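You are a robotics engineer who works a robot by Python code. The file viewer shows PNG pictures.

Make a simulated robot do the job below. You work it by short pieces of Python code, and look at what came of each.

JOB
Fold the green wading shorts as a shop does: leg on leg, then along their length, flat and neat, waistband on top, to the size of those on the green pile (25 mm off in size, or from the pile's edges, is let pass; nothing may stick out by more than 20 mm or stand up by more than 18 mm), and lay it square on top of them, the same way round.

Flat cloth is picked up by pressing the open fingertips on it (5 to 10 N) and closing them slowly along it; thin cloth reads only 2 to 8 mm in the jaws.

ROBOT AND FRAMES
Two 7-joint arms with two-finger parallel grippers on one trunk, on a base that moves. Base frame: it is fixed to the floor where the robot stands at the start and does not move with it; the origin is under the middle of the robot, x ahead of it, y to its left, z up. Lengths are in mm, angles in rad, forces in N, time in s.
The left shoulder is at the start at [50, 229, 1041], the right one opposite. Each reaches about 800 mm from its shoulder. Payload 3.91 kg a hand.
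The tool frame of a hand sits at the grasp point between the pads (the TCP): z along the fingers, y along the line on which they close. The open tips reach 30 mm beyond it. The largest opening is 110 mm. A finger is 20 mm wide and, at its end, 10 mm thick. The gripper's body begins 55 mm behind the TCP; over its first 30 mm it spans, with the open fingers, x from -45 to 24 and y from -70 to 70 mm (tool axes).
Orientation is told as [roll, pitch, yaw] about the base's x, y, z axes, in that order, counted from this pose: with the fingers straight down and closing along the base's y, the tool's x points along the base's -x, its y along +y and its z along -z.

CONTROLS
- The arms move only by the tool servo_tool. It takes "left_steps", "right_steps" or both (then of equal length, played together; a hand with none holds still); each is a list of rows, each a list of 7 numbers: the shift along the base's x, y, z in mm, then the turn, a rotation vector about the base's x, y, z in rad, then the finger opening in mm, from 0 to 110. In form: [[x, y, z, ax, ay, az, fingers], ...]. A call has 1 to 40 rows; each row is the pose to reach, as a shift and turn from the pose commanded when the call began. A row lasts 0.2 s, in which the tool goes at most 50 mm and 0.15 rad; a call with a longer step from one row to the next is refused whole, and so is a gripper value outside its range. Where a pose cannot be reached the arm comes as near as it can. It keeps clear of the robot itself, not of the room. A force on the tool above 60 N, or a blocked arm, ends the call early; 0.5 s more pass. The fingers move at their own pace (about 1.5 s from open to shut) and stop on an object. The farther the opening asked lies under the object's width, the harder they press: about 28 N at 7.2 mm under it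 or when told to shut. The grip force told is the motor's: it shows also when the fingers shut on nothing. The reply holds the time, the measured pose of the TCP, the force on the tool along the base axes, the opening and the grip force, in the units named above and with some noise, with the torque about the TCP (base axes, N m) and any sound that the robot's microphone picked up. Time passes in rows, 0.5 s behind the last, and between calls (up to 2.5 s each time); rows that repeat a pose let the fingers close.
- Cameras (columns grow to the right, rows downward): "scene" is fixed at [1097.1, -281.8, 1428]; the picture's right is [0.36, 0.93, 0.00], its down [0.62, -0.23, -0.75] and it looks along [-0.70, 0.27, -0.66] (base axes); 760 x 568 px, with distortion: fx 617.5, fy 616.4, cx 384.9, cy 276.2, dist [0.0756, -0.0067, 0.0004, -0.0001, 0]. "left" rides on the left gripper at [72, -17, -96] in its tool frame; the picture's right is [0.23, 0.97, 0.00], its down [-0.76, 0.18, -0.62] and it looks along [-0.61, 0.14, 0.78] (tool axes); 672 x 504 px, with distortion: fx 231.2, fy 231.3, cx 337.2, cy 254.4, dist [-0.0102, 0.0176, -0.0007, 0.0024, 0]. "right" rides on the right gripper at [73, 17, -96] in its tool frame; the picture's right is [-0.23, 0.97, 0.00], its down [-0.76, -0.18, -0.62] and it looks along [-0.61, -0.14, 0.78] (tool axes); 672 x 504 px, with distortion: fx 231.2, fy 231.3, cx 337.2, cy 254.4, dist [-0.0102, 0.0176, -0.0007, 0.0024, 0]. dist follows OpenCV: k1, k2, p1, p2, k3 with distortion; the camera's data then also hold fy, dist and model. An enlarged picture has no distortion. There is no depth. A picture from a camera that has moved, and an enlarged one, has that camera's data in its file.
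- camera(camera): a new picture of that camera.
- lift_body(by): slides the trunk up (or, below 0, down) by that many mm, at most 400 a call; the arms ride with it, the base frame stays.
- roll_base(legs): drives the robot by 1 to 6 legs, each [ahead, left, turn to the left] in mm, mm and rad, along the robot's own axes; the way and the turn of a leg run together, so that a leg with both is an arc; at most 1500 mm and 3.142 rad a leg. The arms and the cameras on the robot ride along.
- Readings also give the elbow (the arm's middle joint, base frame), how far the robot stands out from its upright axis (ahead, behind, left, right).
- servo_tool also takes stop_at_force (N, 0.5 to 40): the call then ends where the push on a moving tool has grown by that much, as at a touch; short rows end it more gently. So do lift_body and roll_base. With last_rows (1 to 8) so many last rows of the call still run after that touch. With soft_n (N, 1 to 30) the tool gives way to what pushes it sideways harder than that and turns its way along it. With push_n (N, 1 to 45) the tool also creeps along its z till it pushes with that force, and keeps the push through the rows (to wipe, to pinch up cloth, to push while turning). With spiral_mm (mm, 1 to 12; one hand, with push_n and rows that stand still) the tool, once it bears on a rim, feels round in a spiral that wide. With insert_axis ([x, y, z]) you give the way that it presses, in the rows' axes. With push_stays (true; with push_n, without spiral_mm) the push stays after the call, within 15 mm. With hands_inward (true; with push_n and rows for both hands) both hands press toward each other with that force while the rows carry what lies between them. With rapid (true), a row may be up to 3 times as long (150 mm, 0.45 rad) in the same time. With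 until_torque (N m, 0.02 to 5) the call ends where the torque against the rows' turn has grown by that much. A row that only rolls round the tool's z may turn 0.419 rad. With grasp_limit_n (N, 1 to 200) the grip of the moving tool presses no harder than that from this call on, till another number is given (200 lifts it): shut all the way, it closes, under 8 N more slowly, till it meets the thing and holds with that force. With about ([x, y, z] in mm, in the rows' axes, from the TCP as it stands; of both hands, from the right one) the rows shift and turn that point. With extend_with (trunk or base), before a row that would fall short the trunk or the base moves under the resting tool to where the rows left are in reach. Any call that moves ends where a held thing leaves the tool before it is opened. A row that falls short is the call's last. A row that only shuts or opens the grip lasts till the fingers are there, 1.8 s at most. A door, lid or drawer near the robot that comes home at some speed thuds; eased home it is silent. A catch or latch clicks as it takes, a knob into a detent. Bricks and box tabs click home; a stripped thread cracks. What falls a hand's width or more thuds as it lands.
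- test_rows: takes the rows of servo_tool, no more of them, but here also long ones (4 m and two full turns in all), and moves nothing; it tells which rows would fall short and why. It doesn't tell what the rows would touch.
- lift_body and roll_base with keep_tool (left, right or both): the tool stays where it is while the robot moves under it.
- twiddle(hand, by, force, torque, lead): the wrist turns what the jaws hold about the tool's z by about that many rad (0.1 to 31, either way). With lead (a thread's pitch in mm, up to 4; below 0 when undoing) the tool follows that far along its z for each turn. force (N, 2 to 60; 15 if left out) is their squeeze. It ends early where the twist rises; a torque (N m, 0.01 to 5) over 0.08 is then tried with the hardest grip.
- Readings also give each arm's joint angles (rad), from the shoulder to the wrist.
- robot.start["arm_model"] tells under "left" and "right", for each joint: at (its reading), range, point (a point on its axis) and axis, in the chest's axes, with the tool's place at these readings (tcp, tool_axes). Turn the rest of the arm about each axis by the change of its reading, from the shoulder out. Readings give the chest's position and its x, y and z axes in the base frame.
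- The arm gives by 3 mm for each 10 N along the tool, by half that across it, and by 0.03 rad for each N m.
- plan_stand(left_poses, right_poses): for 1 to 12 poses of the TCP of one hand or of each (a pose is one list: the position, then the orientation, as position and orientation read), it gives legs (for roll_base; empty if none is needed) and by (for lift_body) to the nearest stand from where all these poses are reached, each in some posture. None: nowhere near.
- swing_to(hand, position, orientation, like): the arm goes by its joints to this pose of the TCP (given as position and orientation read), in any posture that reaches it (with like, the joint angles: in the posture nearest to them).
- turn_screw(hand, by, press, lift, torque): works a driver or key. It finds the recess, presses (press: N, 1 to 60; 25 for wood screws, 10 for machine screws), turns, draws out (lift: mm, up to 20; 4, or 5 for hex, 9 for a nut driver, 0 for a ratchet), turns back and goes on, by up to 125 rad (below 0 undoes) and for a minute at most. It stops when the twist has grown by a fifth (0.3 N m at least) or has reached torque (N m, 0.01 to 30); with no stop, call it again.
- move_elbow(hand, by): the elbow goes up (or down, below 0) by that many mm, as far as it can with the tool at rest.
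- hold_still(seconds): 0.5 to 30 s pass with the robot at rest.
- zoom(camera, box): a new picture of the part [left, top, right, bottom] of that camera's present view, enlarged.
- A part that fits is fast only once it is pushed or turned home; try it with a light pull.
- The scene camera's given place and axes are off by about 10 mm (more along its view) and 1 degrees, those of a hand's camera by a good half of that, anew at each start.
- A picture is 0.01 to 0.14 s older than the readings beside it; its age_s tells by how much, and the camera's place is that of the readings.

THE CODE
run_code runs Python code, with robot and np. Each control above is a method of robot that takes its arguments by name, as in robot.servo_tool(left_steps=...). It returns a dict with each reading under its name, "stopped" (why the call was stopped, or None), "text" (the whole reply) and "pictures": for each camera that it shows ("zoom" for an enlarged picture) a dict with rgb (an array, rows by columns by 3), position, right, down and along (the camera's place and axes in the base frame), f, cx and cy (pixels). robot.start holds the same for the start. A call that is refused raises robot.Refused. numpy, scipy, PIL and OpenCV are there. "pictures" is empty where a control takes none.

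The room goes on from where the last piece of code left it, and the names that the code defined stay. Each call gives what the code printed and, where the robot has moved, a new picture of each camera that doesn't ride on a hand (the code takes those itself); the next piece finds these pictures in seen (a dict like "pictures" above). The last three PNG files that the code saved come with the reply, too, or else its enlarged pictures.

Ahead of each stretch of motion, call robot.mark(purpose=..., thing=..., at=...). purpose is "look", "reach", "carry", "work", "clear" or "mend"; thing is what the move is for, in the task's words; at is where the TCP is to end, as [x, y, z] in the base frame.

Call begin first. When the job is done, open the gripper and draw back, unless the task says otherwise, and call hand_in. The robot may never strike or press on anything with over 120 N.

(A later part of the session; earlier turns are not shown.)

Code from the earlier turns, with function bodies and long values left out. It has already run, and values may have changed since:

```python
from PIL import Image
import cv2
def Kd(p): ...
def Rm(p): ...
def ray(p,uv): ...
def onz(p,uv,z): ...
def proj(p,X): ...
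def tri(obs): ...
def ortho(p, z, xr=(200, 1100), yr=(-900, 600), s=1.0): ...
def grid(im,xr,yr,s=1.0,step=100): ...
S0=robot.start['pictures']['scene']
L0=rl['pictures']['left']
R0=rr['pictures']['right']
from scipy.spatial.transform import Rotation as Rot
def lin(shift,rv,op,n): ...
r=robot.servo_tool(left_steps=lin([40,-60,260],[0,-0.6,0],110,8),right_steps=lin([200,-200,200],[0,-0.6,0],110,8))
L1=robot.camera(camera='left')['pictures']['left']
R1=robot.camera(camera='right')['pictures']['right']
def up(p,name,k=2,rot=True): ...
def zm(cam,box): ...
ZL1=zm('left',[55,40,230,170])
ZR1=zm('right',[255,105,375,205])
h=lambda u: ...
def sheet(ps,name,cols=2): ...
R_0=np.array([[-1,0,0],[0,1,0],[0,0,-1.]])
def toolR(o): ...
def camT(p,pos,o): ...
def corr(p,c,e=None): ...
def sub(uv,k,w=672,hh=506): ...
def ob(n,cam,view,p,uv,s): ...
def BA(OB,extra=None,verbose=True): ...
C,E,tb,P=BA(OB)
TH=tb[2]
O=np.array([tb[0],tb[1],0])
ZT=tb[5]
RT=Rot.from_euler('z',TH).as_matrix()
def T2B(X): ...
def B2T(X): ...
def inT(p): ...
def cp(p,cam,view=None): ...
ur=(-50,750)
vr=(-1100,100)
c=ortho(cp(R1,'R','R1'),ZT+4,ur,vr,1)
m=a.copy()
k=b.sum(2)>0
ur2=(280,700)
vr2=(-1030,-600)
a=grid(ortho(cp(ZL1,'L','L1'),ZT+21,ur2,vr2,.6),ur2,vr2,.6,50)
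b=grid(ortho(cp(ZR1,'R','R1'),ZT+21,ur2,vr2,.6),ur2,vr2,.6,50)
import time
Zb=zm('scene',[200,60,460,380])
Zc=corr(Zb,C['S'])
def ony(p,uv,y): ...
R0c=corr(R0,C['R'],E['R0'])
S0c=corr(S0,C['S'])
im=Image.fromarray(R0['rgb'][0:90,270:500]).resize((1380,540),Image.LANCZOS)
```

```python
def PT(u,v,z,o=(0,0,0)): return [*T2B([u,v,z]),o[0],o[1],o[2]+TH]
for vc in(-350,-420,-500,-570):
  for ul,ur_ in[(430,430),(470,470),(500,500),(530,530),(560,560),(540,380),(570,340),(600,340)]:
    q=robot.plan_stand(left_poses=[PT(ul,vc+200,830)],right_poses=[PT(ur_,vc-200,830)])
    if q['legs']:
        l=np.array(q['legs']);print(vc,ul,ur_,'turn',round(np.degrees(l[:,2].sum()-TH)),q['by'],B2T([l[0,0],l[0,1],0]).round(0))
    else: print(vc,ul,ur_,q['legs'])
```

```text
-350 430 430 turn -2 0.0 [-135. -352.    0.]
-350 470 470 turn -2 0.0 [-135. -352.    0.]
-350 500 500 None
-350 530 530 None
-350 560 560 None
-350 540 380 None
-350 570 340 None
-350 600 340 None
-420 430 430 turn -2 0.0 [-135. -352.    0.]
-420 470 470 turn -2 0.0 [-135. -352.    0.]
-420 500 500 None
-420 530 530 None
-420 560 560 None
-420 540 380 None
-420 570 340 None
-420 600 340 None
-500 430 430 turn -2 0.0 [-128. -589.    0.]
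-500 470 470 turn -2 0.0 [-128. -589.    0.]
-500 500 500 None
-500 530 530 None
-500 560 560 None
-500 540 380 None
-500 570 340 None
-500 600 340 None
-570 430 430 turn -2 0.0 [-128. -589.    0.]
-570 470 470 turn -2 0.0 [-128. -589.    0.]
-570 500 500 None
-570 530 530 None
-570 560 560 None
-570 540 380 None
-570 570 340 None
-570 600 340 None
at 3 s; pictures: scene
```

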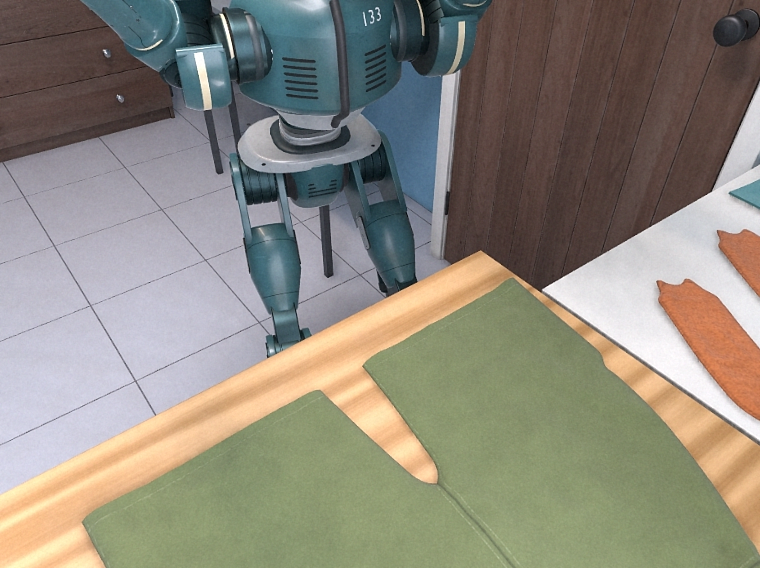

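```python
for vc in(-350,-590):
  for ul,ur_ in[(490,400),(510,380),(530,300),(550,250),(570,250),(600,200),(630,100)]:
    q=robot.plan_stand(left_poses=[PT(ul,vc+180,830)],right_poses=[PT(ur_,vc-200,830)])
    if q['legs']:
        l=np.array(q['legs']);print(vc,ul,ur_,'turn',round(np.degrees(l[:,2].sum()-TH)),q['by'],B2T([l[0,0],l[0,1],0]).round(0))
    else: print(vc,ul,ur_,q['legs'])
AM=robot.start['arm_model']
def fk(hand,q):
    m=AM[hand]; R=np.eye(3); t=np.zeros(3); pts=[]
    for i in range(7):
        pnt=np.array(m['point'][i]); ax=np.array(m['axis'][i]); ax=ax/np.linalg.norm(ax)
        pts.append(R@pnt+t)
        Ri=Rot.from_rotvec(ax*(q[i]-m['at'][i])).as_matrix()
        t=t+R@(pnt-Ri@pnt); R=R@Ri
    return R@np.array(m['tcp'])+t, R@np.array(m['tool_axes']).T, np.array(pts)
for hd in('left','right'):
    p_,R_,pts=fk(hd,r[hd+'_joint angles']); print(p_+[0,0,1040.7],r[hd+'_position'],(R_-toolR(r[hd+'_orientation'])).round(3),pts.round(0))
```

```text
-350 490 400 turn -2 0.0 [-135. -352.    0.]
-350 510 380 None
-350 530 300 None
-350 550 250 None
-350 570 250 None
-350 600 200 None
-350 630 100 None
-590 490 400 turn -2 0.0 [-128. -589.    0.]
-590 510 380 None
-590 530 300 turn -32 0.0 [-200. -567.    0.]
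-590 550 250 None
-590 570 250 None
-590 600 200 None
-590 630 100 None
[ 504.9287   74.302  1325.3188] [505.4, 74.7, 1325.1] [[ 0.001  0.003  0.001]
 [ 0.002  0.    -0.003]
 [-0.001 -0.001  0.001]] [[ 50. 165.   0.]
 [ 50. 229.   0.]
 [104. 239.  75.]
 [233. 241. 251.]
 [289. 199. 319.]
 [396.  75. 441.]
 [428.  75. 395.]]
[ 515.0833 -354.1485 1331.8774] [515.1, -353.9, 1332.2] [[-0.001  0.002 -0.001]
 [ 0.001  0.    -0.002]
 [ 0.001 -0.001 -0.001]] [[  50. -165.    0.]
 [  50. -229.    0.]
 [  95. -278.   65.]
 [ 209. -375.  223.]
 [ 272. -382.  298.]
 [ 408. -356.  448.]
 [ 439. -355.  403.]]
at 3 s; pictures: scene
```

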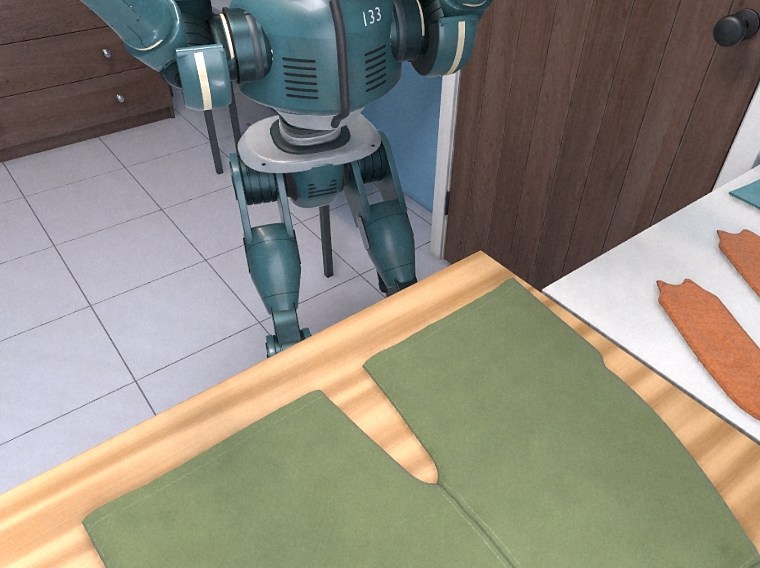

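```python
def RzM(a): return Rot.from_euler('z',a).as_matrix()
def TR(yaw,tv=0,tu=0):
    # table-frame tool rotation; tv: fingers point toward +v (deg), tu: fingers point toward +u (deg)
    return Rot.from_euler('y',-tu,degrees=True).as_matrix()@Rot.from_euler('x',tv,degrees=True).as_matrix()@RzM(np.radians(yaw))@R_0
def tip(u,v,hh,R): return (np.array([u,v,ZT+hh])-30*R[:,2],R)
ST={'r':r}
def cur(hand):
    rd=ST['r']; return np.array(rd[hand+'_position'],float),toolR(rd[hand+'_orientation'])
def toBase(ps): return T2B(ps[0]),RT@ps[1]
def emu(ps,stand):
    u,v,psi,dz=stand; Rs=RzM(np.radians(psi))
    pr=Rs.T@(ps[0]-[u,v,dz]); Rr=Rs.T@ps[1]
    rd=ST['r']; cpz=np.array(rd['chest position'],float); A=np.array(rd['chest axes'],float).T
    return A@(pr-[0,0,1040.7])+cpz, A@Rr
def row(hand,pb,op,ref=None):
    p0,R0_=ref if ref is not None else cur(hand)
    return [*(pb[0]-p0),*Rot.from_matrix(pb[1]@R0_.T).as_rotvec(),op]
def test(Ls,Rs,stand,op=40):
    kw={}
    if Ls: kw['left_steps']=[row('left',emu(p,stand),op) for p in Ls]
    if Rs: kw['right_steps']=[row('right',emu(p,stand),op) for p in Rs]
    try: return robot.test_rows(**kw)['text']
    except robot.Refused as e: return 'REF '+str(e)
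L0c=corr(L0,C['L'],E['L0'])
print('door',B2T(onz(S0c,[(445,260),(530,283)],0)).round(0),B2T(onz(L0c,[h((1005,165)),h((1340,175))],0)).round(0))
for yl in(90,-90):
  for yr_ in(90,-90):
    Ls=[tip(120,-32,200,TR(yl)),tip(120,-32,3,TR(yl)),tip(140,-130,200,TR(yl))]
    Rs=[tip(500,-200,200,TR(yr_)),tip(535,-146,3,TR(yr_)),tip(515,-205,125,TR(yr_))]
    print(yl,yr_,test(Ls,Rs,(-200,-250,45,0)))
```

```text
door [[-721.  627.    0.]
 [-448.  780.    0.]] [[  48.  633.    0.]
 [ 131. 1266.    0.]]
90 90 right hand would fall short: row 1, 2, 3 (row 1: joint 7 at its end (1 is at the shoulder); short by 313.0 mm and 0.942 rad; another posture of the arm reaches the last pose; with extend_with the robot looks for a place from which the rows are in reach)
90 -90 every row is in reach
-90 90 left hand would fall short: row 1, 2, 3 (row 1: joint 6, 7 at its end (1 is at the shoulder); short by 193.0 mm and 1.309 rad; another posture of the arm reaches the last pose; with extend_with the robot looks for a place from which the rows are in reach)
right hand would fall short: row 1, 2, 3 (row 1: joint 7 at its end (1 is at the shoulder); short by 314.0 mm and 0.925 rad; another posture of the arm reaches the last pose; with extend_with the robot looks for a place from which the rows are in reach)
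-90 -90 left hand would fall short: row 1, 2, 3 (row 1: joint 6, 7 at its end (1 is at the shoulder); short by 193.0 mm and 1.309 rad; another posture of the arm reaches the last pose; with extend_with the robot looks for a place from which the rows are in reach)
at 3 s; pictures: scene
```

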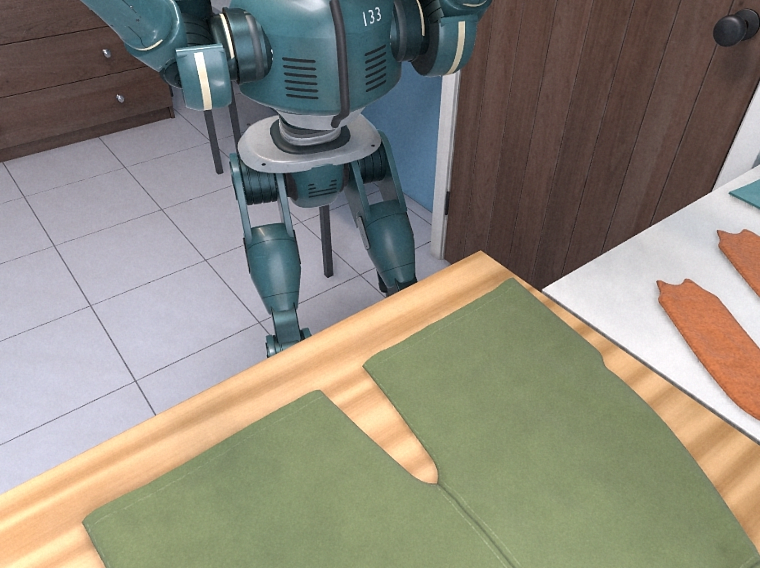

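```python
for vc in(-650,-720,-790):
  for tl,tr_ in[(0,20),(0,40),(20,40),(35,45)]:
    Ls=[tip(120,vc+220,200,TR(90)),tip(140,-540,200,TR(90)),tip(140,-620,90,TR(90,tl*.8)),tip(140,-640,10,TR(90,tl))]
    Rs=[tip(500,vc+50,200,TR(-90)),tip(515,-470,125,TR(-90,tr_*.5)),tip(515,-520,60,TR(-90,tr_*.8)),tip(515,-529,10,TR(-90,tr_))]
    print(vc,tl,tr_,test(Ls,Rs,(-200,vc,45,0)))
```

```text
-650 0 20 left hand would fall short: row 3, 4 (row 3: joint 2 at its end (1 is at the shoulder); short by 18.0 mm and 0.0 rad; no clear posture reaches the last pose from here; it does with the base -71.0 mm ahead and -71.0 to the left; it does with the tool turned by [-0.262, 0.0, 0.0] rad about the base axes; with extend_with the robot looks for a place from which the rows are in reach)
-650 0 40 left hand would fall short: row 3, 4 (row 3: joint 2 at its end (1 is at the shoulder); short by 18.0 mm and 0.0 rad; no clear posture reaches the last pose from here; it does with the base -71.0 mm ahead and -71.0 to the left; it does with the tool turned by [-0.262, 0.0, 0.0] rad about the base axes; with extend_with the robot looks for a place from which the rows are in reach)
-650 20 40 left hand would fall short: row 3, 4 (row 3: joint 2 at its end (1 is at the shoulder); short by 71.0 mm and 0.14 rad; no clear posture reaches the last pose from here; it does with the base 0.0 mm ahead and -100.0 to the left; with extend_with the robot looks for a place from which the rows are in reach)
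-650 35 45 left hand would fall short: row 3, 4 (row 3: joint 2 at its end (1 is at the shoulder); short by 98.0 mm and 0.332 rad; no clear posture reaches the last pose from here; it does with the base -141.0 mm ahead and -141.0 to the left; with extend_with the robot looks for a place from which the rows are in reach)
-720 0 20 right hand would fall short: row 2 (row 2: joint 4 at its end (1 is at the shoulder); short by 35.0 mm and 0.035 rad; another posture of the arm reaches the last pose; with extend_with the robot looks for a place from which the rows are in reach)
-720 0 40 every row is in reach
-720 20 40 left hand would fall short: row 4 (row 4: joint 2 at its end (1 is at the shoulder); short by 84.0 mm and 0.07 rad; no clear posture reaches the last pose from here; it does with the base -71.0 mm ahead and -71.0 to the left; it does with the tool turned by [-0.262, 0.0, -0.07] rad about the base axes; with extend_with the robot looks for a place from which the rows are in reach)
-720 35 45 left hand would fall short: row 3, 4 (row 3: joint 2 at its end (1 is at the shoulder); short by 37.0 mm and 0.122 rad; no clear posture reaches the last pose from here; it does with the base -71.0 mm ahead and -71.0 to the left; it does with the tool turned by [-0.471, 0.052, -0.209] rad about the base axes; with extend_with the robot looks for a place from which the rows are in reach)
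-790 0 20 right hand would fall short: row 2, 3 (row 2: joint 4 at its end (1 is at the shoulder); short by 116.0 mm and 0.087 rad; another posture of the arm reaches the last pose; with extend_with the robot looks for a place from which the rows are in reach)
-790 0 40 right hand would fall short: row 2, 3 (row 2: the arm is stretched; short by 80.0 mm and 0.105 rad; another posture of the arm reaches the last pose; with extend_with the robot looks for a place from which the rows are in reach)
-790 20 40 right hand would fall short: row 2, 3 (row 2: the arm is stretched; short by 80.0 mm and 0.105 rad; another posture of the arm reaches the last pose; with extend_with the robot looks for a place from which the rows are in reach)
-790 35 45 left hand would fall short: row 4 (row 4: joint 2, 6 at its end (1 is at the shoulder); short by 37.0 mm and 0.052 rad; no clear posture reaches the last pose from here; it does with the base -71.0 mm ahead and -71.0 to the left; it does with the tool turned by [-0.157, -0.157, -0.157] rad about the base axes; with extend_with the robot looks for a place from which the rows are in reach)
right hand would fall short: row 2, 3 (row 2: joint 4 at its end (1 is at the shoulder); short by 68.0 mm and 0.122 rad; another posture of the arm reaches the last pose; with extend_with the robot looks for a place from which the rows are in reach)
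at 3 s; pictures: scene
```

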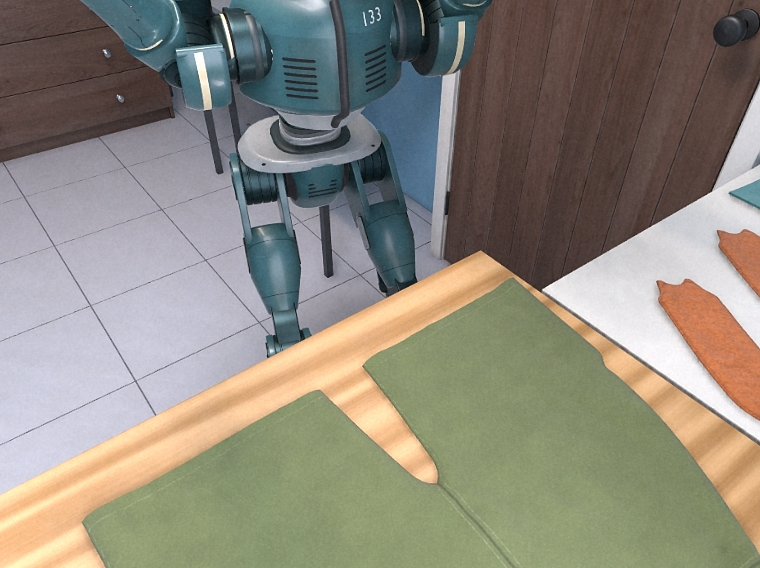

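```python
def axes0(hand):
    m=AM[hand]; R=np.eye(3); t=np.zeros(3); out=[]
    for i in range(7):
        pnt=np.array(m['point'][i]); ax=np.array(m['axis'][i]); ax=ax/np.linalg.norm(ax)
        out.append((R@pnt+t,R@ax))
        Ri=Rot.from_rotvec(ax*(0-m['at'][i])).as_matrix()
        t=t+R@(pnt-Ri@pnt); R=R@Ri
    return out
for hd in('left','right'):
    for p_,a_ in axes0(hd): print(p_.round(1),a_.round(3))
    print(fk(hd,np.zeros(7))[:2])
```

```text
[ 50.  164.6   0. ] [ 0. -1.  0.]
[ 50. 229.   0.] [ 1.  0. -0.]
[ 50. 229. -93.] [ 0. -0.  1.]
[  70.  229. -310.] [-0. -1. -0.]
[  50.   229.  -405.9] [ 0. -0.  1.]
[  49.9  229.  -609.9] [ 0. -1. -0.]
[  49.9  229.1 -664.9] [ 0. -0.  1.]
(array([  49.8733,  229.079 , -799.9435]), array([[-1.    , -0.    , -0.0002],
       [-0.    ,  1.    ,  0.0002],
       [ 0.0002,  0.0002, -1.    ]]))
[  50.  -164.6    0. ] [ 0. -1.  0.]
[  50. -229.    0.] [-1.  0. -0.]
[  50. -229.  -93.] [ 0. -0. -1.]
[  70.1 -229.  -310. ] [-0. -1.  0.]
[  50. -229. -406.] [ 0. -0. -1.]
[  50.1 -229.  -609.9] [-0. -1. -0.]
[  50.1 -229.  -664.9] [ 0. -0. -1.]
(array([  50.1617, -229.0054, -799.9417]), array([[-1.    ,  0.    ,  0.0002],
       [ 0.    ,  1.    , -0.0001],
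       [-0.0001, -0.0001, -1.    ]]))
at 3 s; pictures: none, as the robot has not moved
```

```python
RNG=np.array(AM['left']['range'])
def Ry_(a): c,s=np.cos(a),np.sin(a); return np.array([[c,0,s],[0,1,0],[-s,0,c]])
PH=np.linspace(-np.pi,np.pi,48,endpoint=False)
def ikall(hand,p,R):
    # p,R in chest frame; returns q (n,7), E (n,3), W, margin(n), stretch
    s=1 if hand=='left' else -1
    S=np.array([50,229*s,0.]); W=p-190*R[:,2]; d=W-S; D=np.linalg.norm(d)
    a=np.hypot(20,310);b=np.hypot(20,300)
    c=(D*D-a*a-b*b)/(2*a*b)
    if abs(c)>1: return None
    q4=np.arccos(c)+np.arctan2(20,310)+np.arctan2(20,300)
    w=np.array([20,0,-310.])+Ry_(-q4)@np.array([-20,0,-300.])
    ax=np.cross(w,d);n=np.linalg.norm(ax)
    Ra=Rot.from_rotvec(ax/max(n,1e-9)*np.arctan2(n,w@d)).as_matrix()
    R123=Rot.from_rotvec(np.outer(PH,d/D)).as_matrix()@Ra
    e=Rot.from_matrix(R123).as_euler('YXZ')
    q=np.zeros((len(PH),7));q[:,0]=-e[:,0];q[:,1]=s*e[:,1];q[:,2]=s*e[:,2];q[:,3]=q4
    q2=q.copy();q2[:,0]+=np.pi;q2[:,1]=np.pi-q[:,1];q2[:,2]+=np.pi
    Rw=np.transpose(R123@Ry_(-q4),(0,2,1))@(R@R_0.T)
    e=Rot.from_matrix(Rw).as_euler('ZYZ')
    out=[]
    for qq in(q,q2):
        for fl in(0,1):
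            x=qq.copy();x[:,4]=s*(e[:,0]+np.pi*fl);x[:,5]=-e[:,1]*(1-2*fl);x[:,6]=s*(e[:,2]+np.pi*fl);out.append(x)
    Q=np.vstack(out);Q=(Q+np.pi)%(2*np.pi)-np.pi
    El=np.tile(S+R123@np.array([20,0,-310.]),(4,1))
    mg=np.minimum(Q-RNG[:,0],RNG[:,1]-Q); mg[:,3]=9
    mg=mg.min(1)
    return Q,El,W,mg,D,S
def spheres(hand,p,R,El,W,S):
    s=1 if hand=='left' else -1
    ts=np.linspace(0,1,5)[:,None,None]
    A=np.concatenate([(S+(El-S)*ts)[1:],(El+(W-El)*ts)[1:]],0).transpose(1,0,2)
    H=p+np.array([[0,0,-135],[-10,-45,-75],[-10,45,-75],[72,-17*s,-96],[0,0,0]])@R.T
    X=np.concatenate([A,np.broadcast_to(H,(len(El),5,3))],1)
    return X,np.array([55,55,55,52,48,45,45,48,48,38,38,28,30.])
def chestclear(X,r_):
    c=np.array([20,0,0.]);hf=np.array([90,95,130.])
    d=np.linalg.norm(np.maximum(np.abs(X-c)-hf,0),axis=-1)-45-r_
    return d[:,1:].min(1)
def inchest(ps,stand):
    u,v,psi,dz=stand; Rs=RzM(np.radians(psi))
    return Rs.T@(ps[0]-[u,v,1040.7+dz]),Rs.T@ps[1]
def feas(pl,pr,stand,detail=False,q6pos=True):
    out=[]
    for hand,ps in(('left',pl),('right',pr)):
        p,R=inchest(ps,stand);k=ikall(hand,p,R)
        if k is None:
            v=-np.linalg.norm(p-190*R[:,2]-[50,229 if hand=='left' else -229,0])+600
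            return (v,hand+' far') if detail else v
        Q,El,W,mg,D,S=k
        X,r_=spheres(hand,p,R,El,W,S)
        sc=np.minimum(np.minimum(mg*200,chestclear(X,r_)),600-D+10)
        sc=np.minimum(sc,El[:,2]+1040.7+stand[3]-ZT-70)
        if q6pos: sc=np.where(Q[:,5]>0,sc,-999)
        i=np.argsort(-sc)[:14]
        out.append((sc[i],X[i],Q[i],D))
    d=np.linalg.norm(out[0][1][:,None,:,None]-out[1][1][None,:,None,:],axis=-1)-r_[:,None]-r_[None,:]
    d=d.min((2,3)); sc=np.minimum(d,np.minimum(out[0][0][:,None],out[1][0][None,:]))
    i,j=np.unravel_index(sc.argmax(),sc.shape)
    if detail: return round(sc.max()),dict(L=round(out[0][0][i]),R=round(out[1][0][j]),gap=round(d[i,j]),DL=round(out[0][3]),DR=round(out[1][3]),qL=out[0][2][i].round(2),qR=out[1][2][j].round(2))
    return sc.max()
for hd in('left','right'):
    p_,R_,_=fk(hd,r[hd+'_joint angles']);k=ikall(hd,p_,R_);i=np.abs(k[0]-r[hd+'_joint angles']).sum(1).argmin();print(k[0][i].round(2),r[hd+'_joint angles'])
def umin(psi):
    return -np.interp(abs(psi),[0,2,15,32,45,77],[128,128,165,195,200,200])
for psi in(0,15,32,45,60):
  for tl,tr_,tu in[(0,35,0),(0,35,20),(20,40,15),(35,45,15)]:
    s=''
    for vc in range(-500,-951,-50):
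        s+='%5d'%max(-99,feas(tip(140,-640,10,TR(90,tl)),tip(515,-529,10,TR(-90,tr_,tu)),(umin(psi),vc,psi,0)))
    print(psi,tl,tr_,tu,s)
```

```text
[ 2.5   0.11 -1.63  0.76 -1.33  1.78 -2.46] [2.52, 0.103, -1.689, 0.761, -1.274, 1.758, -2.466]
[ 2.52  0.55 -1.71  0.69 -1.41  1.82 -3.01] [2.536, 0.552, -1.772, 0.693, -1.36, 1.805, -3.011]
0 0 35 0     1    1  -20  -36  -55  -78  -99  -99  -99  -99
0 0 35 20    30   30   30   29    8  -25  -53  -83  -99  -99
0 20 40 15   -14    5   23   17  -11  -34  -60  -88  -99  -99
0 35 45 15   -42  -15   -7   -3  -19  -32  -57  -84  -99  -99
15 0 35 0    -7   19   14    0  -28  -50  -74  -99  -99  -99
15 0 35 20    -7   19   41   56   35   12  -24  -54  -86  -99
15 20 40 15   -61  -24    7   29   25    3  -31  -59  -90  -99
15 35 45 15   -99  -61  -25    3   23    5  -28  -56  -85  -99
32 0 35 0   -72  -37   -4   19   21    1  -31  -58  -86  -99
32 0 35 20   -72  -37   -4   19   40   54   29    1  -39  -73
32 20 40 15   -99  -92  -54  -20    8   29   21  -15  -44  -76
32 35 45 15   -41  -99  -92  -53  -21    4   23  -11  -40  -71
45 0 35 0   -99  -83  -51  -21    6   24   22  -11  -39  -69
45 0 35 20   -99  -83  -51  -21    6   24   40   47   17  -24
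45 20 40 15   -23  -99  -99  -66  -35   -7   15   32   12  -28
45 35 45 15   -60  -25  -99  -99  -66  -35   -8   13   16  -23
60 0 35 0   -99  -99  -99  -72  -46  -23   -2   12   22  -15
60 0 35 20   -99  -99  -99  -72  -46  -23   -2   12   22   29
60 20 40 15   -35  -99  -99  -99  -85  -58  -34  -12    5   17
60 35 45 15   -68  -37  -99  -99  -99  -84  -58  -34  -12    4
at 3 s; pictures: none, as the robot has not moved
```

```python
import itertools
def foldpts(al,k=1.0):
    a=np.radians(al)
    return (140,-336+304*np.cos(a),5+k*300*np.sin(a)),(515,-336+193*np.cos(a),5+k*188*np.sin(a))
t0=time.time()
for psi in(0,20,35):
  print('psi',psi,list(range(-150,-851,-70)))
  for al in(0,30,55,70,90,110,125,150,180):
    n,f=foldpts(al,.95);s=''
    for vc in range(-150,-851,-70):
        opts=[((0,0),(0,0)),((0,0),(25,0))] if al==0 else [((0,0),(35,25)),((0,20),(10,25)),((-15,15),(35,25))]
        b=max(feas(tip(*n,TR(90,*a)),tip(*f,TR(-90,*c)),(umin(psi),vc,psi,0)) for a,c in opts)
        s+='%5d'%max(-99,b)
    print('%4d'%al,s)
print(time.time()-t0)
```

```text
psi 0 [-150, -220, -290, -360, -430, -500, -570, -640, -710, -780, -850]
   0   -11  -31  -58  -91  -99  -99  -99  -99  -99  -99  -28
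  30    30   46   46   15  -32  -74  -99  -99  -99  -99  -35
  55    30   30   38   37    4  -43  -86  -99  -99  -99  -99
  70    30   30   30   37   23  -21  -61  -99  -99  -99  -99
  90    13   22   31   31   31   19  -24  -65  -99  -99  -99
 110   -14    0    9   30   30   30   19  -25  -66  -99  -99
 125   -37  -31    2   13   30   30   30   10  -36  -79  -99
 150   -51  -33  -36    1   13   30   30   30    7  -41  -85
 180   -82  -15  -19  -20   15   30   30   30   15  -31  -72
psi 20 [-150, -220, -290, -360, -430, -500, -570, -640, -710, -780, -850]
   0    33   16  -18  -50  -87  -99  -99  -99  -99  -20  -80
  30    76   99   85   56   19  -32  -79  -99  -99  -15  -17
  55    45   69   93   76   45    8  -44  -92  -99  -99  -21
  70    25   45   69   88   62   29  -19  -63  -99  -99  -99
  90   -28    7   33   57   81   59   25  -23  -68  -99  -99
 110   -32  -19   -6   26   46   70   59   25  -24  -69  -99
 125   -40  -20  -39   -3   26   46   70   51   14  -37  -84
 150   -96  -34  -14  -45   -5   26   39   63   48   10  -42
 180   -99  -63  -42  -18  -30   10   31   52   55   20  -30
psi 35 [-150, -220, -290, -360, -430, -500, -570, -640, -710, -780, -850]
   0    53   50   29    0  -45  -86  -99  -99  -28  -82  -99
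  30    68   92  111   95   61   21  -34  -84  -11  -13  -70
  55    26   54   79   99   85   50    9  -47  -97  -22  -20
  70    -9   22   50   75   95   70   33  -19  -67  -99  -33
  90   -42  -28    5   35   61   83   66   29  -24  -71  -99
 110   -27  -57  -13   -8   23   51   75   66   28  -25  -73
 125   -68  -15  -45  -38   -4   26   54   79   56   16  -39
 150   -99  -62  -41  -35  -43   -5   25   54   80   53   11
 180   -99  -89  -31  -54  -77  -30    9   39   67   61   22
0.9022607803344727
at 3 s; pictures: none, as the robot has not moved
```

```python
from scipy.optimize import differential_evolution
def plan1(x,det=False):
    psi1,vc1,psi2,vc2,dz,aN,aF,ntv,ntu,ftv,ftu,etl,etv,etu=x
    s1=(umin(psi1),vc1,psi1,dz);s2=(umin(psi2),vc2,psi2,dz)
    n=foldpts(aN,.97)[0];f=foldpts(aF,.95)[1]
    Lh=tip(*n,TR(90,ntv,ntu));Rh=tip(*f,TR(-90,ftv,ftu))
    n2,f2=foldpts(125,.9)
    cs=[(tip(120,-32,3,TR(90)),tip(533,-146,3,TR(-90)),s1),(Lh,Rh,s1),(Lh,Rh,s2),
        (tip(*n2,TR(90,etl*.5,ntu*.5)),tip(*f2,TR(-90,(ftv+etv)/2,(ftu+etu)/2)),s2),
        (tip(140,-645,8,TR(90,etl)),tip(515,-532,8,TR(-90,etv,etu)),s2)]
    if det:
        for c in cs: print(feas(*c,detail=True))
    return min(feas(*c) for c in cs)
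bd=[(20,45),(-330,-150),(10,45),(-750,-480),(-20,120),(60,100),(60,120),(-20,20),(-15,25),(0,45),(0,35),(0,25),(20,45),(0,25)]
t0=time.time()
so=differential_evolution(lambda x:-plan1(x)+0.2*abs(x[5]-x[6])-0.3*x[11],bd,maxiter=25,popsize=8,seed=1,polish=False)
print(so.x.round(0),so.fun,time.time()-t0);plan1(so.x,True)
```

```text
[  44. -242.   15. -598.   18.   61.  104.  -13.   20.   40.   29.    6.   39.   11.] -20.11635148399158 20.990158796310425
(27, {'L': 63, 'R': 27, 'gap': 204, 'DL': 446, 'DR': 583, 'qL': array([ 1.54,  0.05, -1.67,  1.64, -1.61,  1.47, -0.76]), 'qR': array([ 1.72,  0.69, -2.19,  0.74, -1.09,  1.32, -0.84])})
(31, {'L': 31, 'R': 143, 'gap': 170, 'DL': 447, 'DR': 466, 'qL': array([ 2.01, -0.12, -1.29,  1.63, -1.32,  1.38, -0.53]), 'qR': array([ 1.7 ,  1.85, -1.47,  1.54, -1.13,  1.1 , -1.37])})
(40, {'L': 114, 'R': 40, 'gap': 339, 'DL': 381, 'DR': 570, 'qL': array([-0.01,  1.99,  0.39,  1.93, -0.89,  1.35, -1.38]), 'qR': array([ 1.5 ,  0.12, -1.13,  0.87, -1.83,  1.01, -0.83])})
(49, {'L': 63, 'R': 49, 'gap': 154, 'DL': 363, 'DR': 561, 'qL': array([ 2.6 ,  0.26, -1.92,  2.  , -0.83,  1.23, -0.36]), 'qR': array([ 1.47,  0.29, -1.2 ,  0.95, -1.61,  1.07, -0.87])})
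(28, {'L': 28, 'R': 46, 'gap': 45, 'DL': 439, 'DR': 564, 'qL': array([ 1.45, -0.21, -1.6 ,  1.67, -1.69,  1.69,  0.05]), 'qR': array([ 1.23,  0.42, -1.14,  0.92, -1.52,  1.06, -1.08])})
at 3 s; pictures: none, as the robot has not moved
```

```python
def wrap(y): 
    x=np.insert(y,6,y[5]+5); return x
bd2=bd[:6]+bd[7:]
so=differential_evolution(lambda y:-plan1(wrap(y))-0.1*y[10],bd2,maxiter=60,popsize=8,seed=2,polish=False)
print(wrap(so.x).round(0),so.fun);plan1(wrap(so.x),True)
```

```text
[  44. -243.   16. -573.   46.   73.   78.  -20.   24.   42.   35.    1.   29.   11.] -22.201140163606777
(22, {'L': 63, 'R': 22, 'gap': 204, 'DL': 448, 'DR': 588, 'qL': array([ 1.48,  0.06, -1.7 ,  1.63, -1.67,  1.44, -0.76]), 'qR': array([ 1.37,  0.7 , -1.37,  0.69, -1.72,  1.5 , -0.82])})
(23, {'L': 23, 'R': 161, 'gap': 130, 'DL': 439, 'DR': 434, 'qL': array([ 1.97, -0.19, -1.27,  1.67, -1.39,  1.26, -0.44]), 'qR': array([ 1.5 ,  1.76, -1.45,  1.7 , -1.2 ,  0.77, -1.25])})
(25, {'L': 136, 'R': 25, 'gap': 274, 'DL': 340, 'DR': 585, 'qL': array([-0.47,  1.89,  0.98,  2.09, -0.97,  1.3 , -1.12]), 'qR': array([ 1.53,  0.01, -1.34,  0.72, -1.73,  0.78, -0.86])})
(58, {'L': 58, 'R': 68, 'gap': 140, 'DL': 357, 'DR': 542, 'qL': array([ 2.51,  0.2 , -1.87,  2.03, -0.93,  1.14, -0.25]), 'qR': array([ 1.36,  0.36, -1.08,  1.09, -1.83,  1.12, -0.81])})
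(23, {'L': 23, 'R': 49, 'gap': 44, 'DL': 450, 'DR': 561, 'qL': array([ 1.47, -0.24, -1.7 ,  1.62, -1.68,  1.49,  0.03]), 'qR': array([ 1.21,  0.44, -1.14,  0.95, -1.71,  1.14, -0.97])})
at 3 s; pictures: none, as the robot has not moved
```

```python
def foldpts(al,k=1.0):
    a=np.radians(al)
    return (142,-336+303*np.cos(a),5+k*299*np.sin(a)),(510,-336+195*np.cos(a),5+k*190*np.sin(a))
def plan1(x,det=False):
    psi1,vc1,psi2,vc2,aN,ntv,ntu,ftv,ftu,etl,etv,etu=x;dz=0
    s1=(umin(psi1),vc1,psi1,dz);s2=(umin(psi2),vc2,psi2,dz)
    n,f=foldpts(aN,.95)
    Lh=tip(*n,TR(90,ntv,ntu));Rh=tip(*f,TR(-90,ftv,ftu))
    n2,f2=foldpts(125,.9)
    cs=[(tip(120,-32,3,TR(90)),tip(530,-146,3,TR(-90)),s1),(Lh,Rh,s1),(Lh,Rh,s2),
        (tip(*n2,TR(90,etl*.5,ntu*.5)),tip(*f2,TR(-90,(ftv+etv)/2,(ftu+etu)/2)),s2),
        (tip(142,-645,8,TR(90,etl)),tip(510,-532,8,TR(-90,etv,etu)),s2)]
    if det:
        for c in cs: print(feas(*c,detail=True))
    return min(feas(*c) for c in cs)
bd=[(30,50),(-330,-150),(5,45),(-750,-480),(60,100),(-20,20),(-10,25),(0,45),(0,35),(0,25),(20,45),(0,20)]
so=differential_evolution(lambda y:-plan1(y)-0.1*y[9]-0.1*y[5]+0.1*y[6],bd,maxiter=70,popsize=8,seed=3,polish=False)
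print(so.x.round(0),so.fun);plan1(so.x,True)
```

```text
[  43. -252.    7. -520.   70.  -15.   20.   44.   34.    0.   27.   15.] -17.895951671257084
(22, {'L': 70, 'R': 22, 'gap': 196, 'DL': 439, 'DR': 588, 'qL': array([ 1.5 ,  0.11, -1.57,  1.67, -1.64,  1.57, -0.76]), 'qR': array([ 1.46,  0.66, -1.37,  0.68, -1.73,  1.58, -0.81])})
(21, {'L': 21, 'R': 176, 'gap': 157, 'DL': 465, 'DR': 434, 'qL': array([ 2.04, -0.18, -1.22,  1.54, -1.28,  1.43, -0.51]), 'qR': array([ 1.41,  1.66, -1.24,  1.69, -1.25,  0.83, -1.12])})
(25, {'L': 117, 'R': 25, 'gap': 259, 'DL': 314, 'DR': 585, 'qL': array([ 0.2 ,  1.97,  0.5 ,  2.19, -0.82,  1.42, -0.94]), 'qR': array([ 1.56, -0.13, -1.25,  0.72, -1.71,  0.84, -0.92])})
(29, {'L': 29, 'R': 80, 'gap': 141, 'DL': 371, 'DR': 530, 'qL': array([ 2.81,  0.14, -1.98,  1.97, -0.57,  1.13, -0.33]), 'qR': array([ 1.4 ,  0.3 , -1.04,  1.17, -1.81,  1.21, -0.83])})
(22, {'L': 22, 'R': 73, 'gap': 32, 'DL': 445, 'DR': 537, 'qL': array([ 1.57, -0.26, -1.63,  1.64, -1.57,  1.52,  0.21]), 'qR': array([ 1.38,  0.46, -1.38,  1.13, -1.59,  1.09, -0.91])})
at 3 s; pictures: none, as the robot has not moved
```

```python
def standnow():
    x,y,hd=ST['r']['robot x, y, heading']; X=B2T([x,y,0]); return X[0],X[1],np.degrees(hd-TH)
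def leg_to(u,v,psi):
    x,y,hd=ST['r']['robot x, y, heading']; X=T2B([u,v,0]); th=np.radians(psi)+TH-hd
    d=RzM(-hd)@(X-[x,y,0]); k=(th/2)/np.sin(th/2) if abs(th)>1e-4 else 1
    b=RzM(-th/2)@d*k
    return [float(b[0]),float(b[1]),float(th)]
def show(rd):
    ST['r']=rd
    print('t',rd['clock'],'stopped',rd['stopped'],'stand',np.round(standnow(),1),'chest z',rd['chest position'][2])
    for hd in('left','right'):
        p,R=cur(hd);Rt=RT.T@R
        print(hd,'tip',(B2T(p+30*R[:,2])-[0,0,ZT]).round(1),'z',Rt[:,2].round(2),'y',Rt[:,1].round(2),'op',rd[hd+'_opening'],'gf',rd[hd+'_gripper_force'],'F',rd[hd+'_wrist_force'],'q',np.round(rd[hd+'_joint angles'],2))
    for l in rd['text'].split('\n'):
        if not any(l.startswith(k) for k in('clock','left_','right_','chest','trunk','robot x')): print('  >',l)
lg=leg_to(-200,-240,43);print(lg)
robot.mark(purpose='reach',thing='green wading shorts',at=[float(x) for x in T2B([530,-146,ZT+33])])
show(robot.roll_base(legs=[lg]))
```

```text
[186.4941468053781, -270.5955441282095, 1.042231934766185]
t 9.9 stopped stopped in leg 1: the robot was blocked (the scanner: something stands in the base's way); the commanded pose is now the measured one stand [-202.3 -227.4   42.9] chest z 1040.6
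left tip [127.2 178.6 506.9] z [ 0.42  0.39 -0.82] y [-0.69  0.73 -0.01] op 109.9 gf 0.1 F [-0.1, 0.2, 0.1] q [ 2.52  0.1  -1.69  0.76 -1.27  1.76 -2.47]
right tip [ 425.4 -128.9  513.6] z [ 0.41  0.39 -0.83] y [-0.69  0.73  0.01] op 109.9 gf 0.1 F [0.3, -1.8, 0.5] q [ 2.54  0.55 -1.77  0.69 -1.36  1.8  -3.01]
  > stands out: [540.0, 300.0, 310.0, 440.0]
  > stops so far: 1
  > stopped in leg 1: the robot was blocked (the scanner: something stands in the base's way); the commanded pose is now the measured one
at 10 s; pictures: scene
```

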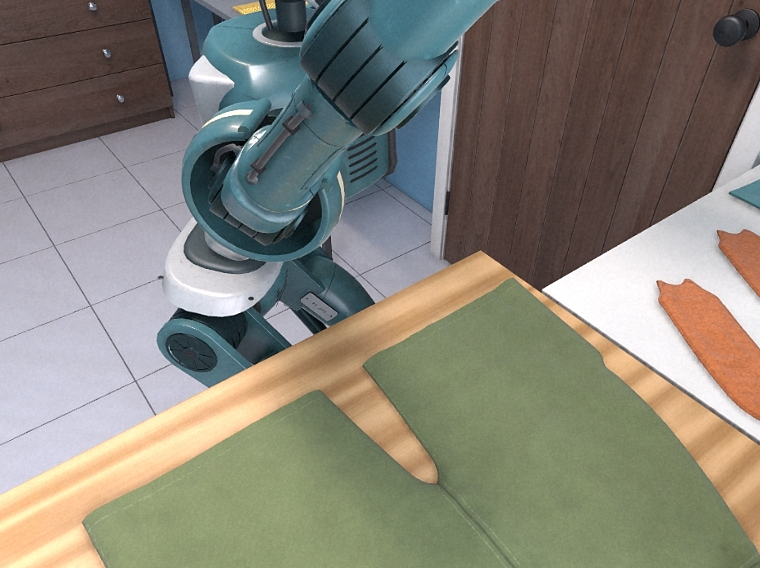

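```python
def cam(hand):
    return robot.camera(camera=hand)['pictures'][hand]
CN={'left':'L','right':'R','scene':'S'}
def cT(p,hand): return inT(corr(p,C[CN[hand]]))
L2=cam('left');R2=cam('right')
ur=(200,760);vr=(-600,500)
ims=[]
for p,hd in((L2,'left'),(R2,'right')):
    im=grid(ortho(cT(p,hd),ZT+4,ur,vr,1),ur,vr,1,50)
    for n in P:
        X=B2T(P[n]);cv2.circle(im,(int(round(vr[1]-X[1])),int(round(ur[1]-X[0]))),3,(255,0,255),1)
    ims.append(im)
Image.fromarray(np.vstack(ims)).save('a.png')
print(umin(43))
def umin(psi):
    a=np.radians(abs(psi)); return -(118*np.cos(a)+170*np.sin(a)+10)
s1=(*standnow(),0)
print(feas(tip(120,-32,3,TR(90)),tip(533,-146,3,TR(-90)),s1,True))
```

```text
-199.23076923076923
(26, {'L': 62, 'R': 26, 'gap': 191, 'DL': 442, 'DR': 584, 'qL': array([ 1.57,  0.05, -1.65,  1.65, -1.57,  1.49, -0.71]), 'qR': array([ 1.75,  0.68, -2.19,  0.73, -1.09,  1.35, -0.87])})
at 10 s; pictures: a.png
```

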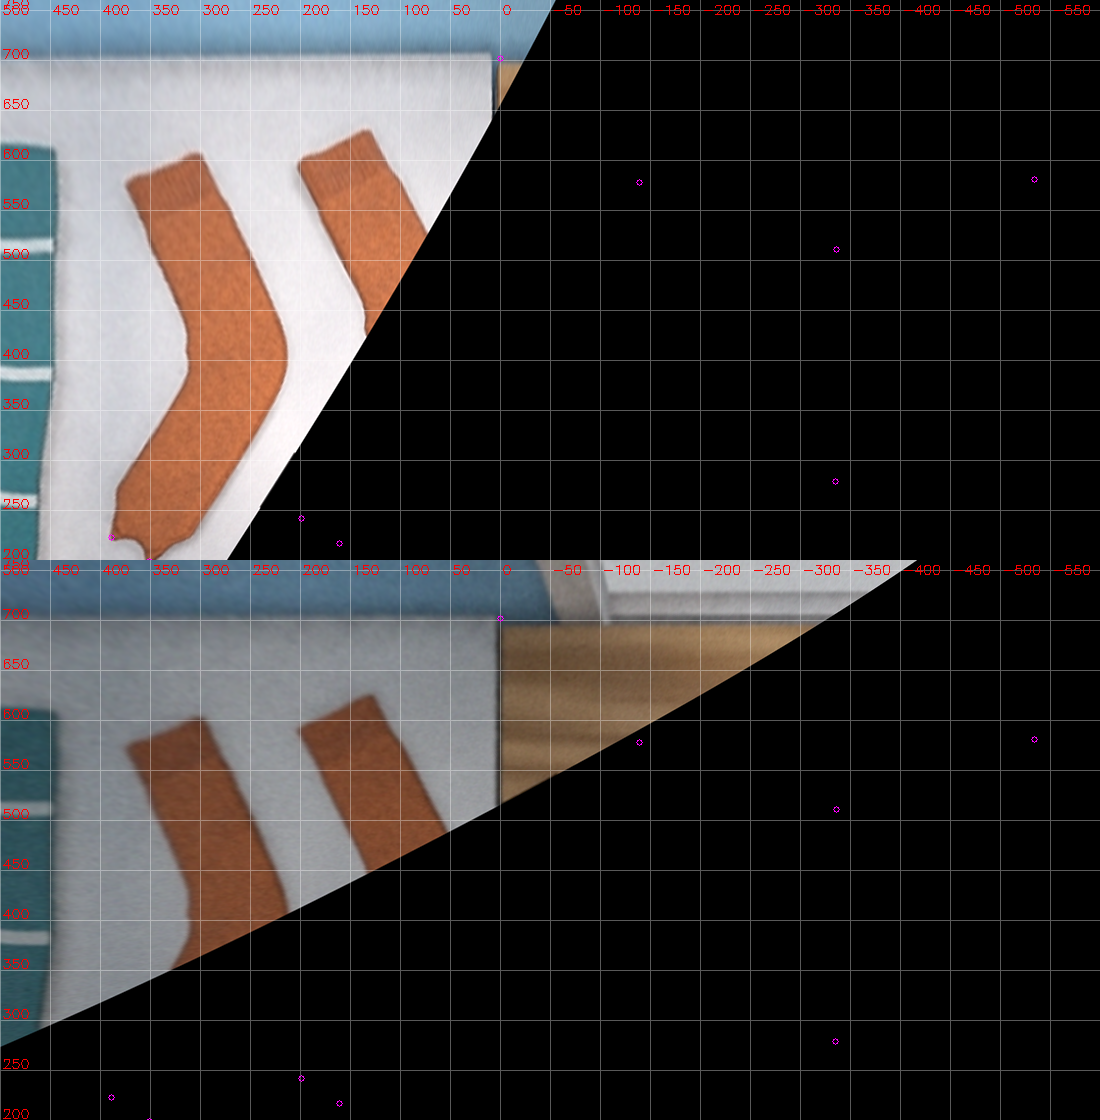

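```python
from scipy.spatial.transform import Slerp
from scipy.interpolate import CubicSpline, PchipInterpolator
def curT(hand):
    p,R=cur(hand); return B2T(p),RT.T@R
def curtip(hand):
    p,R=curT(hand); return p+30*R[:,2]-[0,0,ZT]
def path(Lw,Rw,ops,step=40,rstep=0.13,nmin=1,ease=True,start=None):
    # Lw,Rw: lists of table-frame poses (same length); ops: {hand:(list of openings incl. start)}
    W={}
    for hd,w in(('left',Lw),('right',Rw)):
        if w: W[hd]=[(start or {}).get(hd) or curT(hd)]+list(w)
    m=len(next(iter(W.values())))
    cost=np.zeros(m-1)
    for hd,w in W.items():
        for i in range(m-1):
            cost[i]=max(cost[i],np.linalg.norm(w[i+1][0]-w[i][0])/step,Rot.from_matrix(w[i+1][1]@w[i][1].T).magnitude()/rstep,0.05)
    s=np.r_[0,np.cumsum(cost)]
    n=max(nmin,int(np.ceil(s[-1]))+(1 if ease else 0))
    while True:
        wts=np.ones(n)
        if ease and n>=4: wts[0]=wts[-1]=0.5
        ss=np.cumsum(wts)/wts.sum()*s[-1]; ss[-1]=s[-1]
        out={};poses={};ok=True
        for hd,w in W.items():
            Pp=PchipInterpolator(s,np.array([x[0] for x in w]))(ss); Rr=Slerp(s,Rot.from_matrix(np.array([x[1] for x in w])))(ss).as_matrix()
            o=ops[hd] if isinstance(ops,dict) else ops
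            oo=np.interp(ss,s,o) if np.ndim(o) else np.full(n,o)
            poses[hd]=list(zip(Pp,Rr))
            out[hd+'_steps']=[[float(x) for x in row(hd,toBase(ps),op,toBase(w[0]))] for ps,op in zip(poses[hd],oo)]
            pp=np.vstack([w[0][0],Pp]);rr_=np.concatenate([[w[0][1]],Rr])
            if np.linalg.norm(np.diff(pp,axis=0),axis=1).max()>49 or max(Rot.from_matrix(rr_[i+1]@rr_[i].T).magnitude() for i in range(n))>0.147: ok=False
        if ok: break
        n+=1
    path.poses=poses
    return out
def markT(purpose,thing,ps): robot.mark(purpose=purpose,thing=thing,at=[float(x) for x in T2B(ps[0])])
Lp=tip(122,-32,70,TR(90));Rp=tip(530,-147,70,TR(-90))
rows=path([Lp],[Rp],[110,44])
print(len(rows['left_steps']));t=robot.test_rows(**rows)['text'];print(t)
if t.startswith('every'):
    markT('reach','green wading shorts: left hem corner and left waist corner',Lp)
    show(robot.servo_tool(**rows))
    L3=cam('left');R3=cam('right');up(L3,'l.png');up(R3,'r.png')
```

```text
20
every row is in reach
t 14.5 stopped None stand [-202.3 -227.4   42.9] chest z 1039.9
left tip [121.7 -31.7  69.7] z [ 0. -0. -1.] y [-1.  0. -0.] op 45.8 gf 0.1 F [-0.3, 0.1, 0.0] q [ 2.05 -0.01 -1.93  1.63 -1.08  1.22 -0.86]
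right tip [ 529.7 -147.1   69.5] z [-0. -0. -1.] y [ 1. -0. -0.] op 43.0 gf 0.0 F [0.4, 0.1, 0.2] q [ 1.81  0.68 -2.04  0.7  -1.21  1.52 -0.85]
  > left joints allow a turn about the tool's z of: [2.269, -3.491]
  > right joints allow a turn about the tool's z of: [3.84, -2.094]
  > stands out: [680.0, 300.0, 300.0, 490.0]
  > stops so far: 1
at 15 s; pictures: scene, l.png, r.png
```

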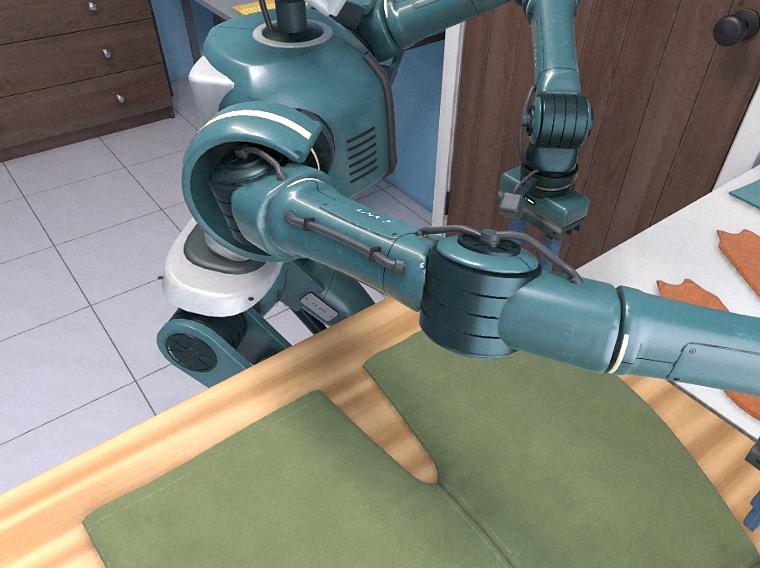

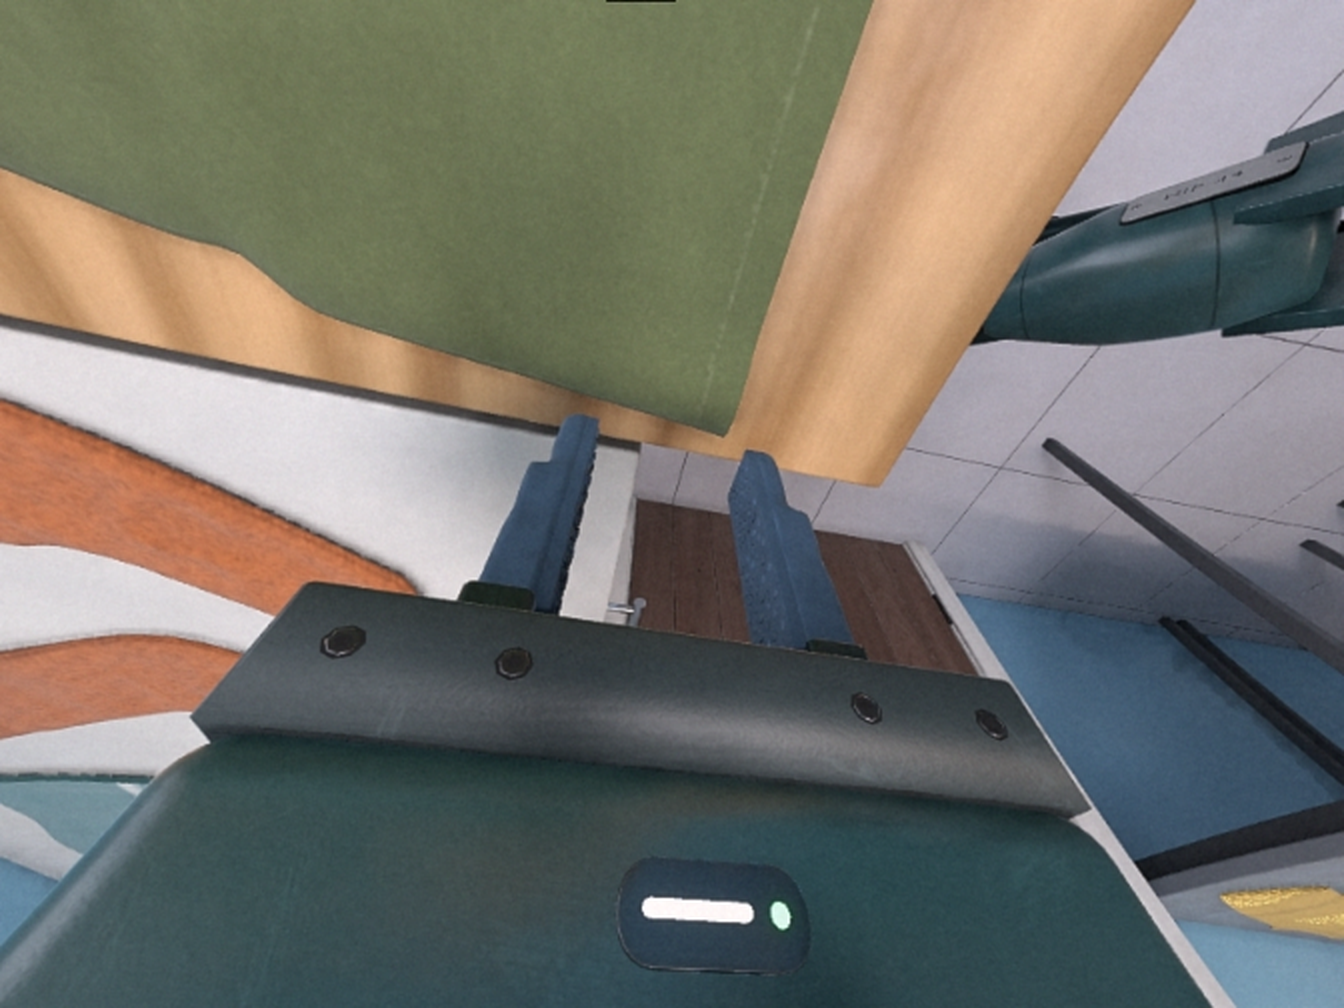

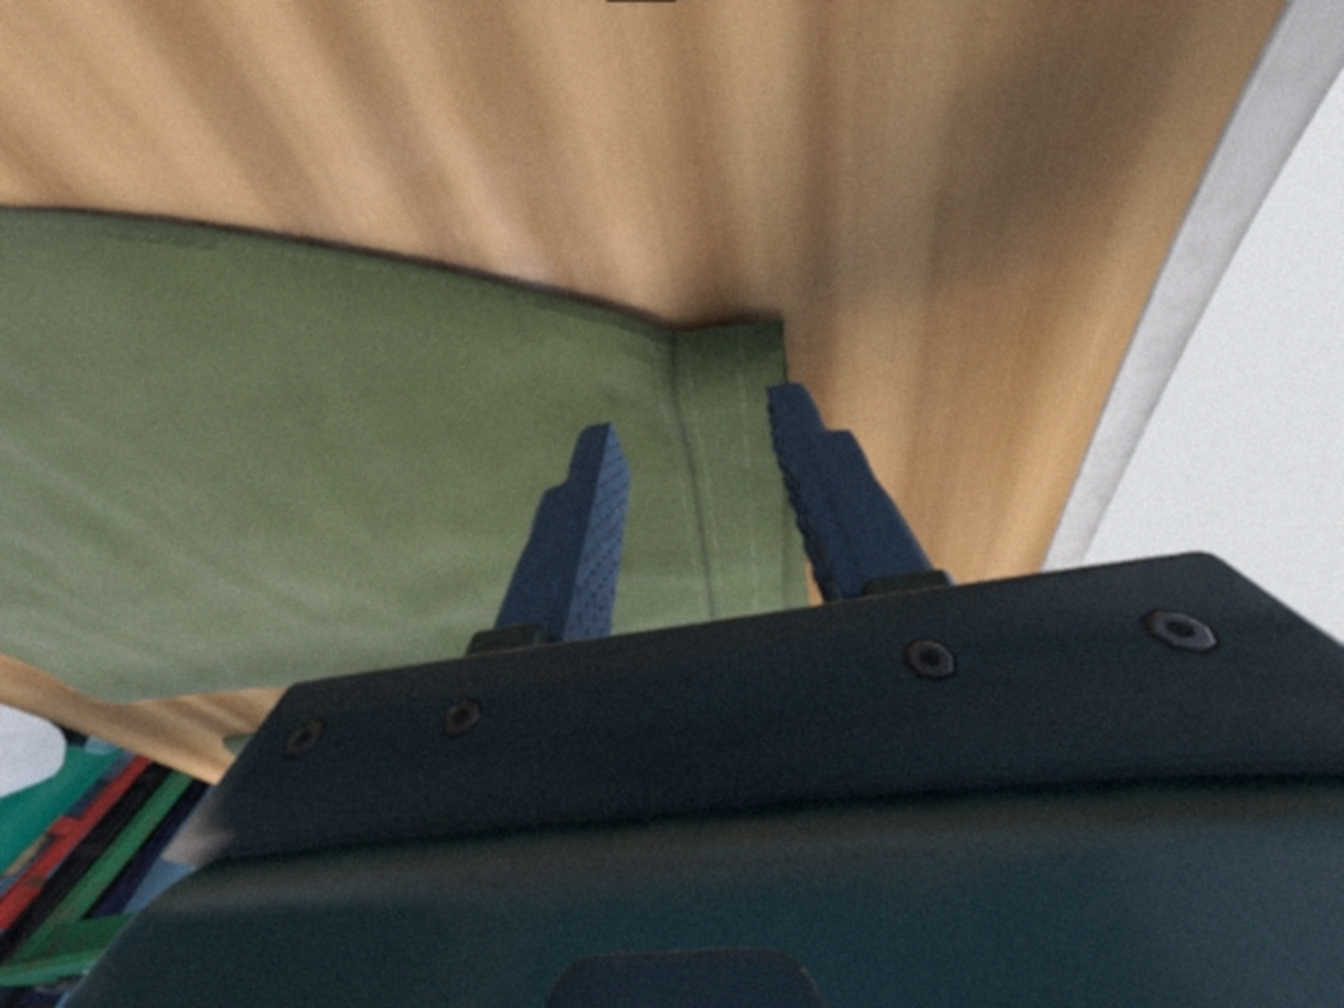

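```python
def view(p,hand,ur,vr,s=0.4,z=4,step=20,marks=()):
    im=grid(ortho(cT(p,hand),ZT+z,ur,vr,s),ur,vr,s,step)
    for m in marks:
        m=np.array(m,float).reshape(-1,2); pts=np.round(np.c_[(vr[1]-m[:,1])/s,(ur[1]-m[:,0])/s]).astype(np.int32)
        if len(pts)==1: cv2.circle(im,tuple(int(x) for x in pts[0]),4,(255,0,255),1)
        else: cv2.polylines(im,[pts],True,(255,0,255),1)
    return im
def feet(u,v,op,along='u'):
    o=[]
    for sg in(1,-1):
        a,b=sg*op/2,sg*(op/2+10)
        o.append([(u+a,v-10),(u+b,v-10),(u+b,v+10),(u+a,v+10)] if along=='u' else [(u-10,v+a),(u-10,v+b),(u+10,v+b),(u+10,v+a)])
    return o
a=view(L3,'left',(-20,260),(-180,60),marks=feet(122,-32,44)+[B2T(P['NL'])[:2],B2T(P['hLo'])[:2]])
b=view(R3,'right',(400,680),(-280,-40),marks=feet(530,-147,44)+[B2T(P['wL'])[:2]])
Image.fromarray(np.hstack([a,b])).save('a.png')
Zw=zm('right',[280,120,440,240]);up(Zw,'b.png')
```

```text
at 15 s; pictures: a.png, b.png
```

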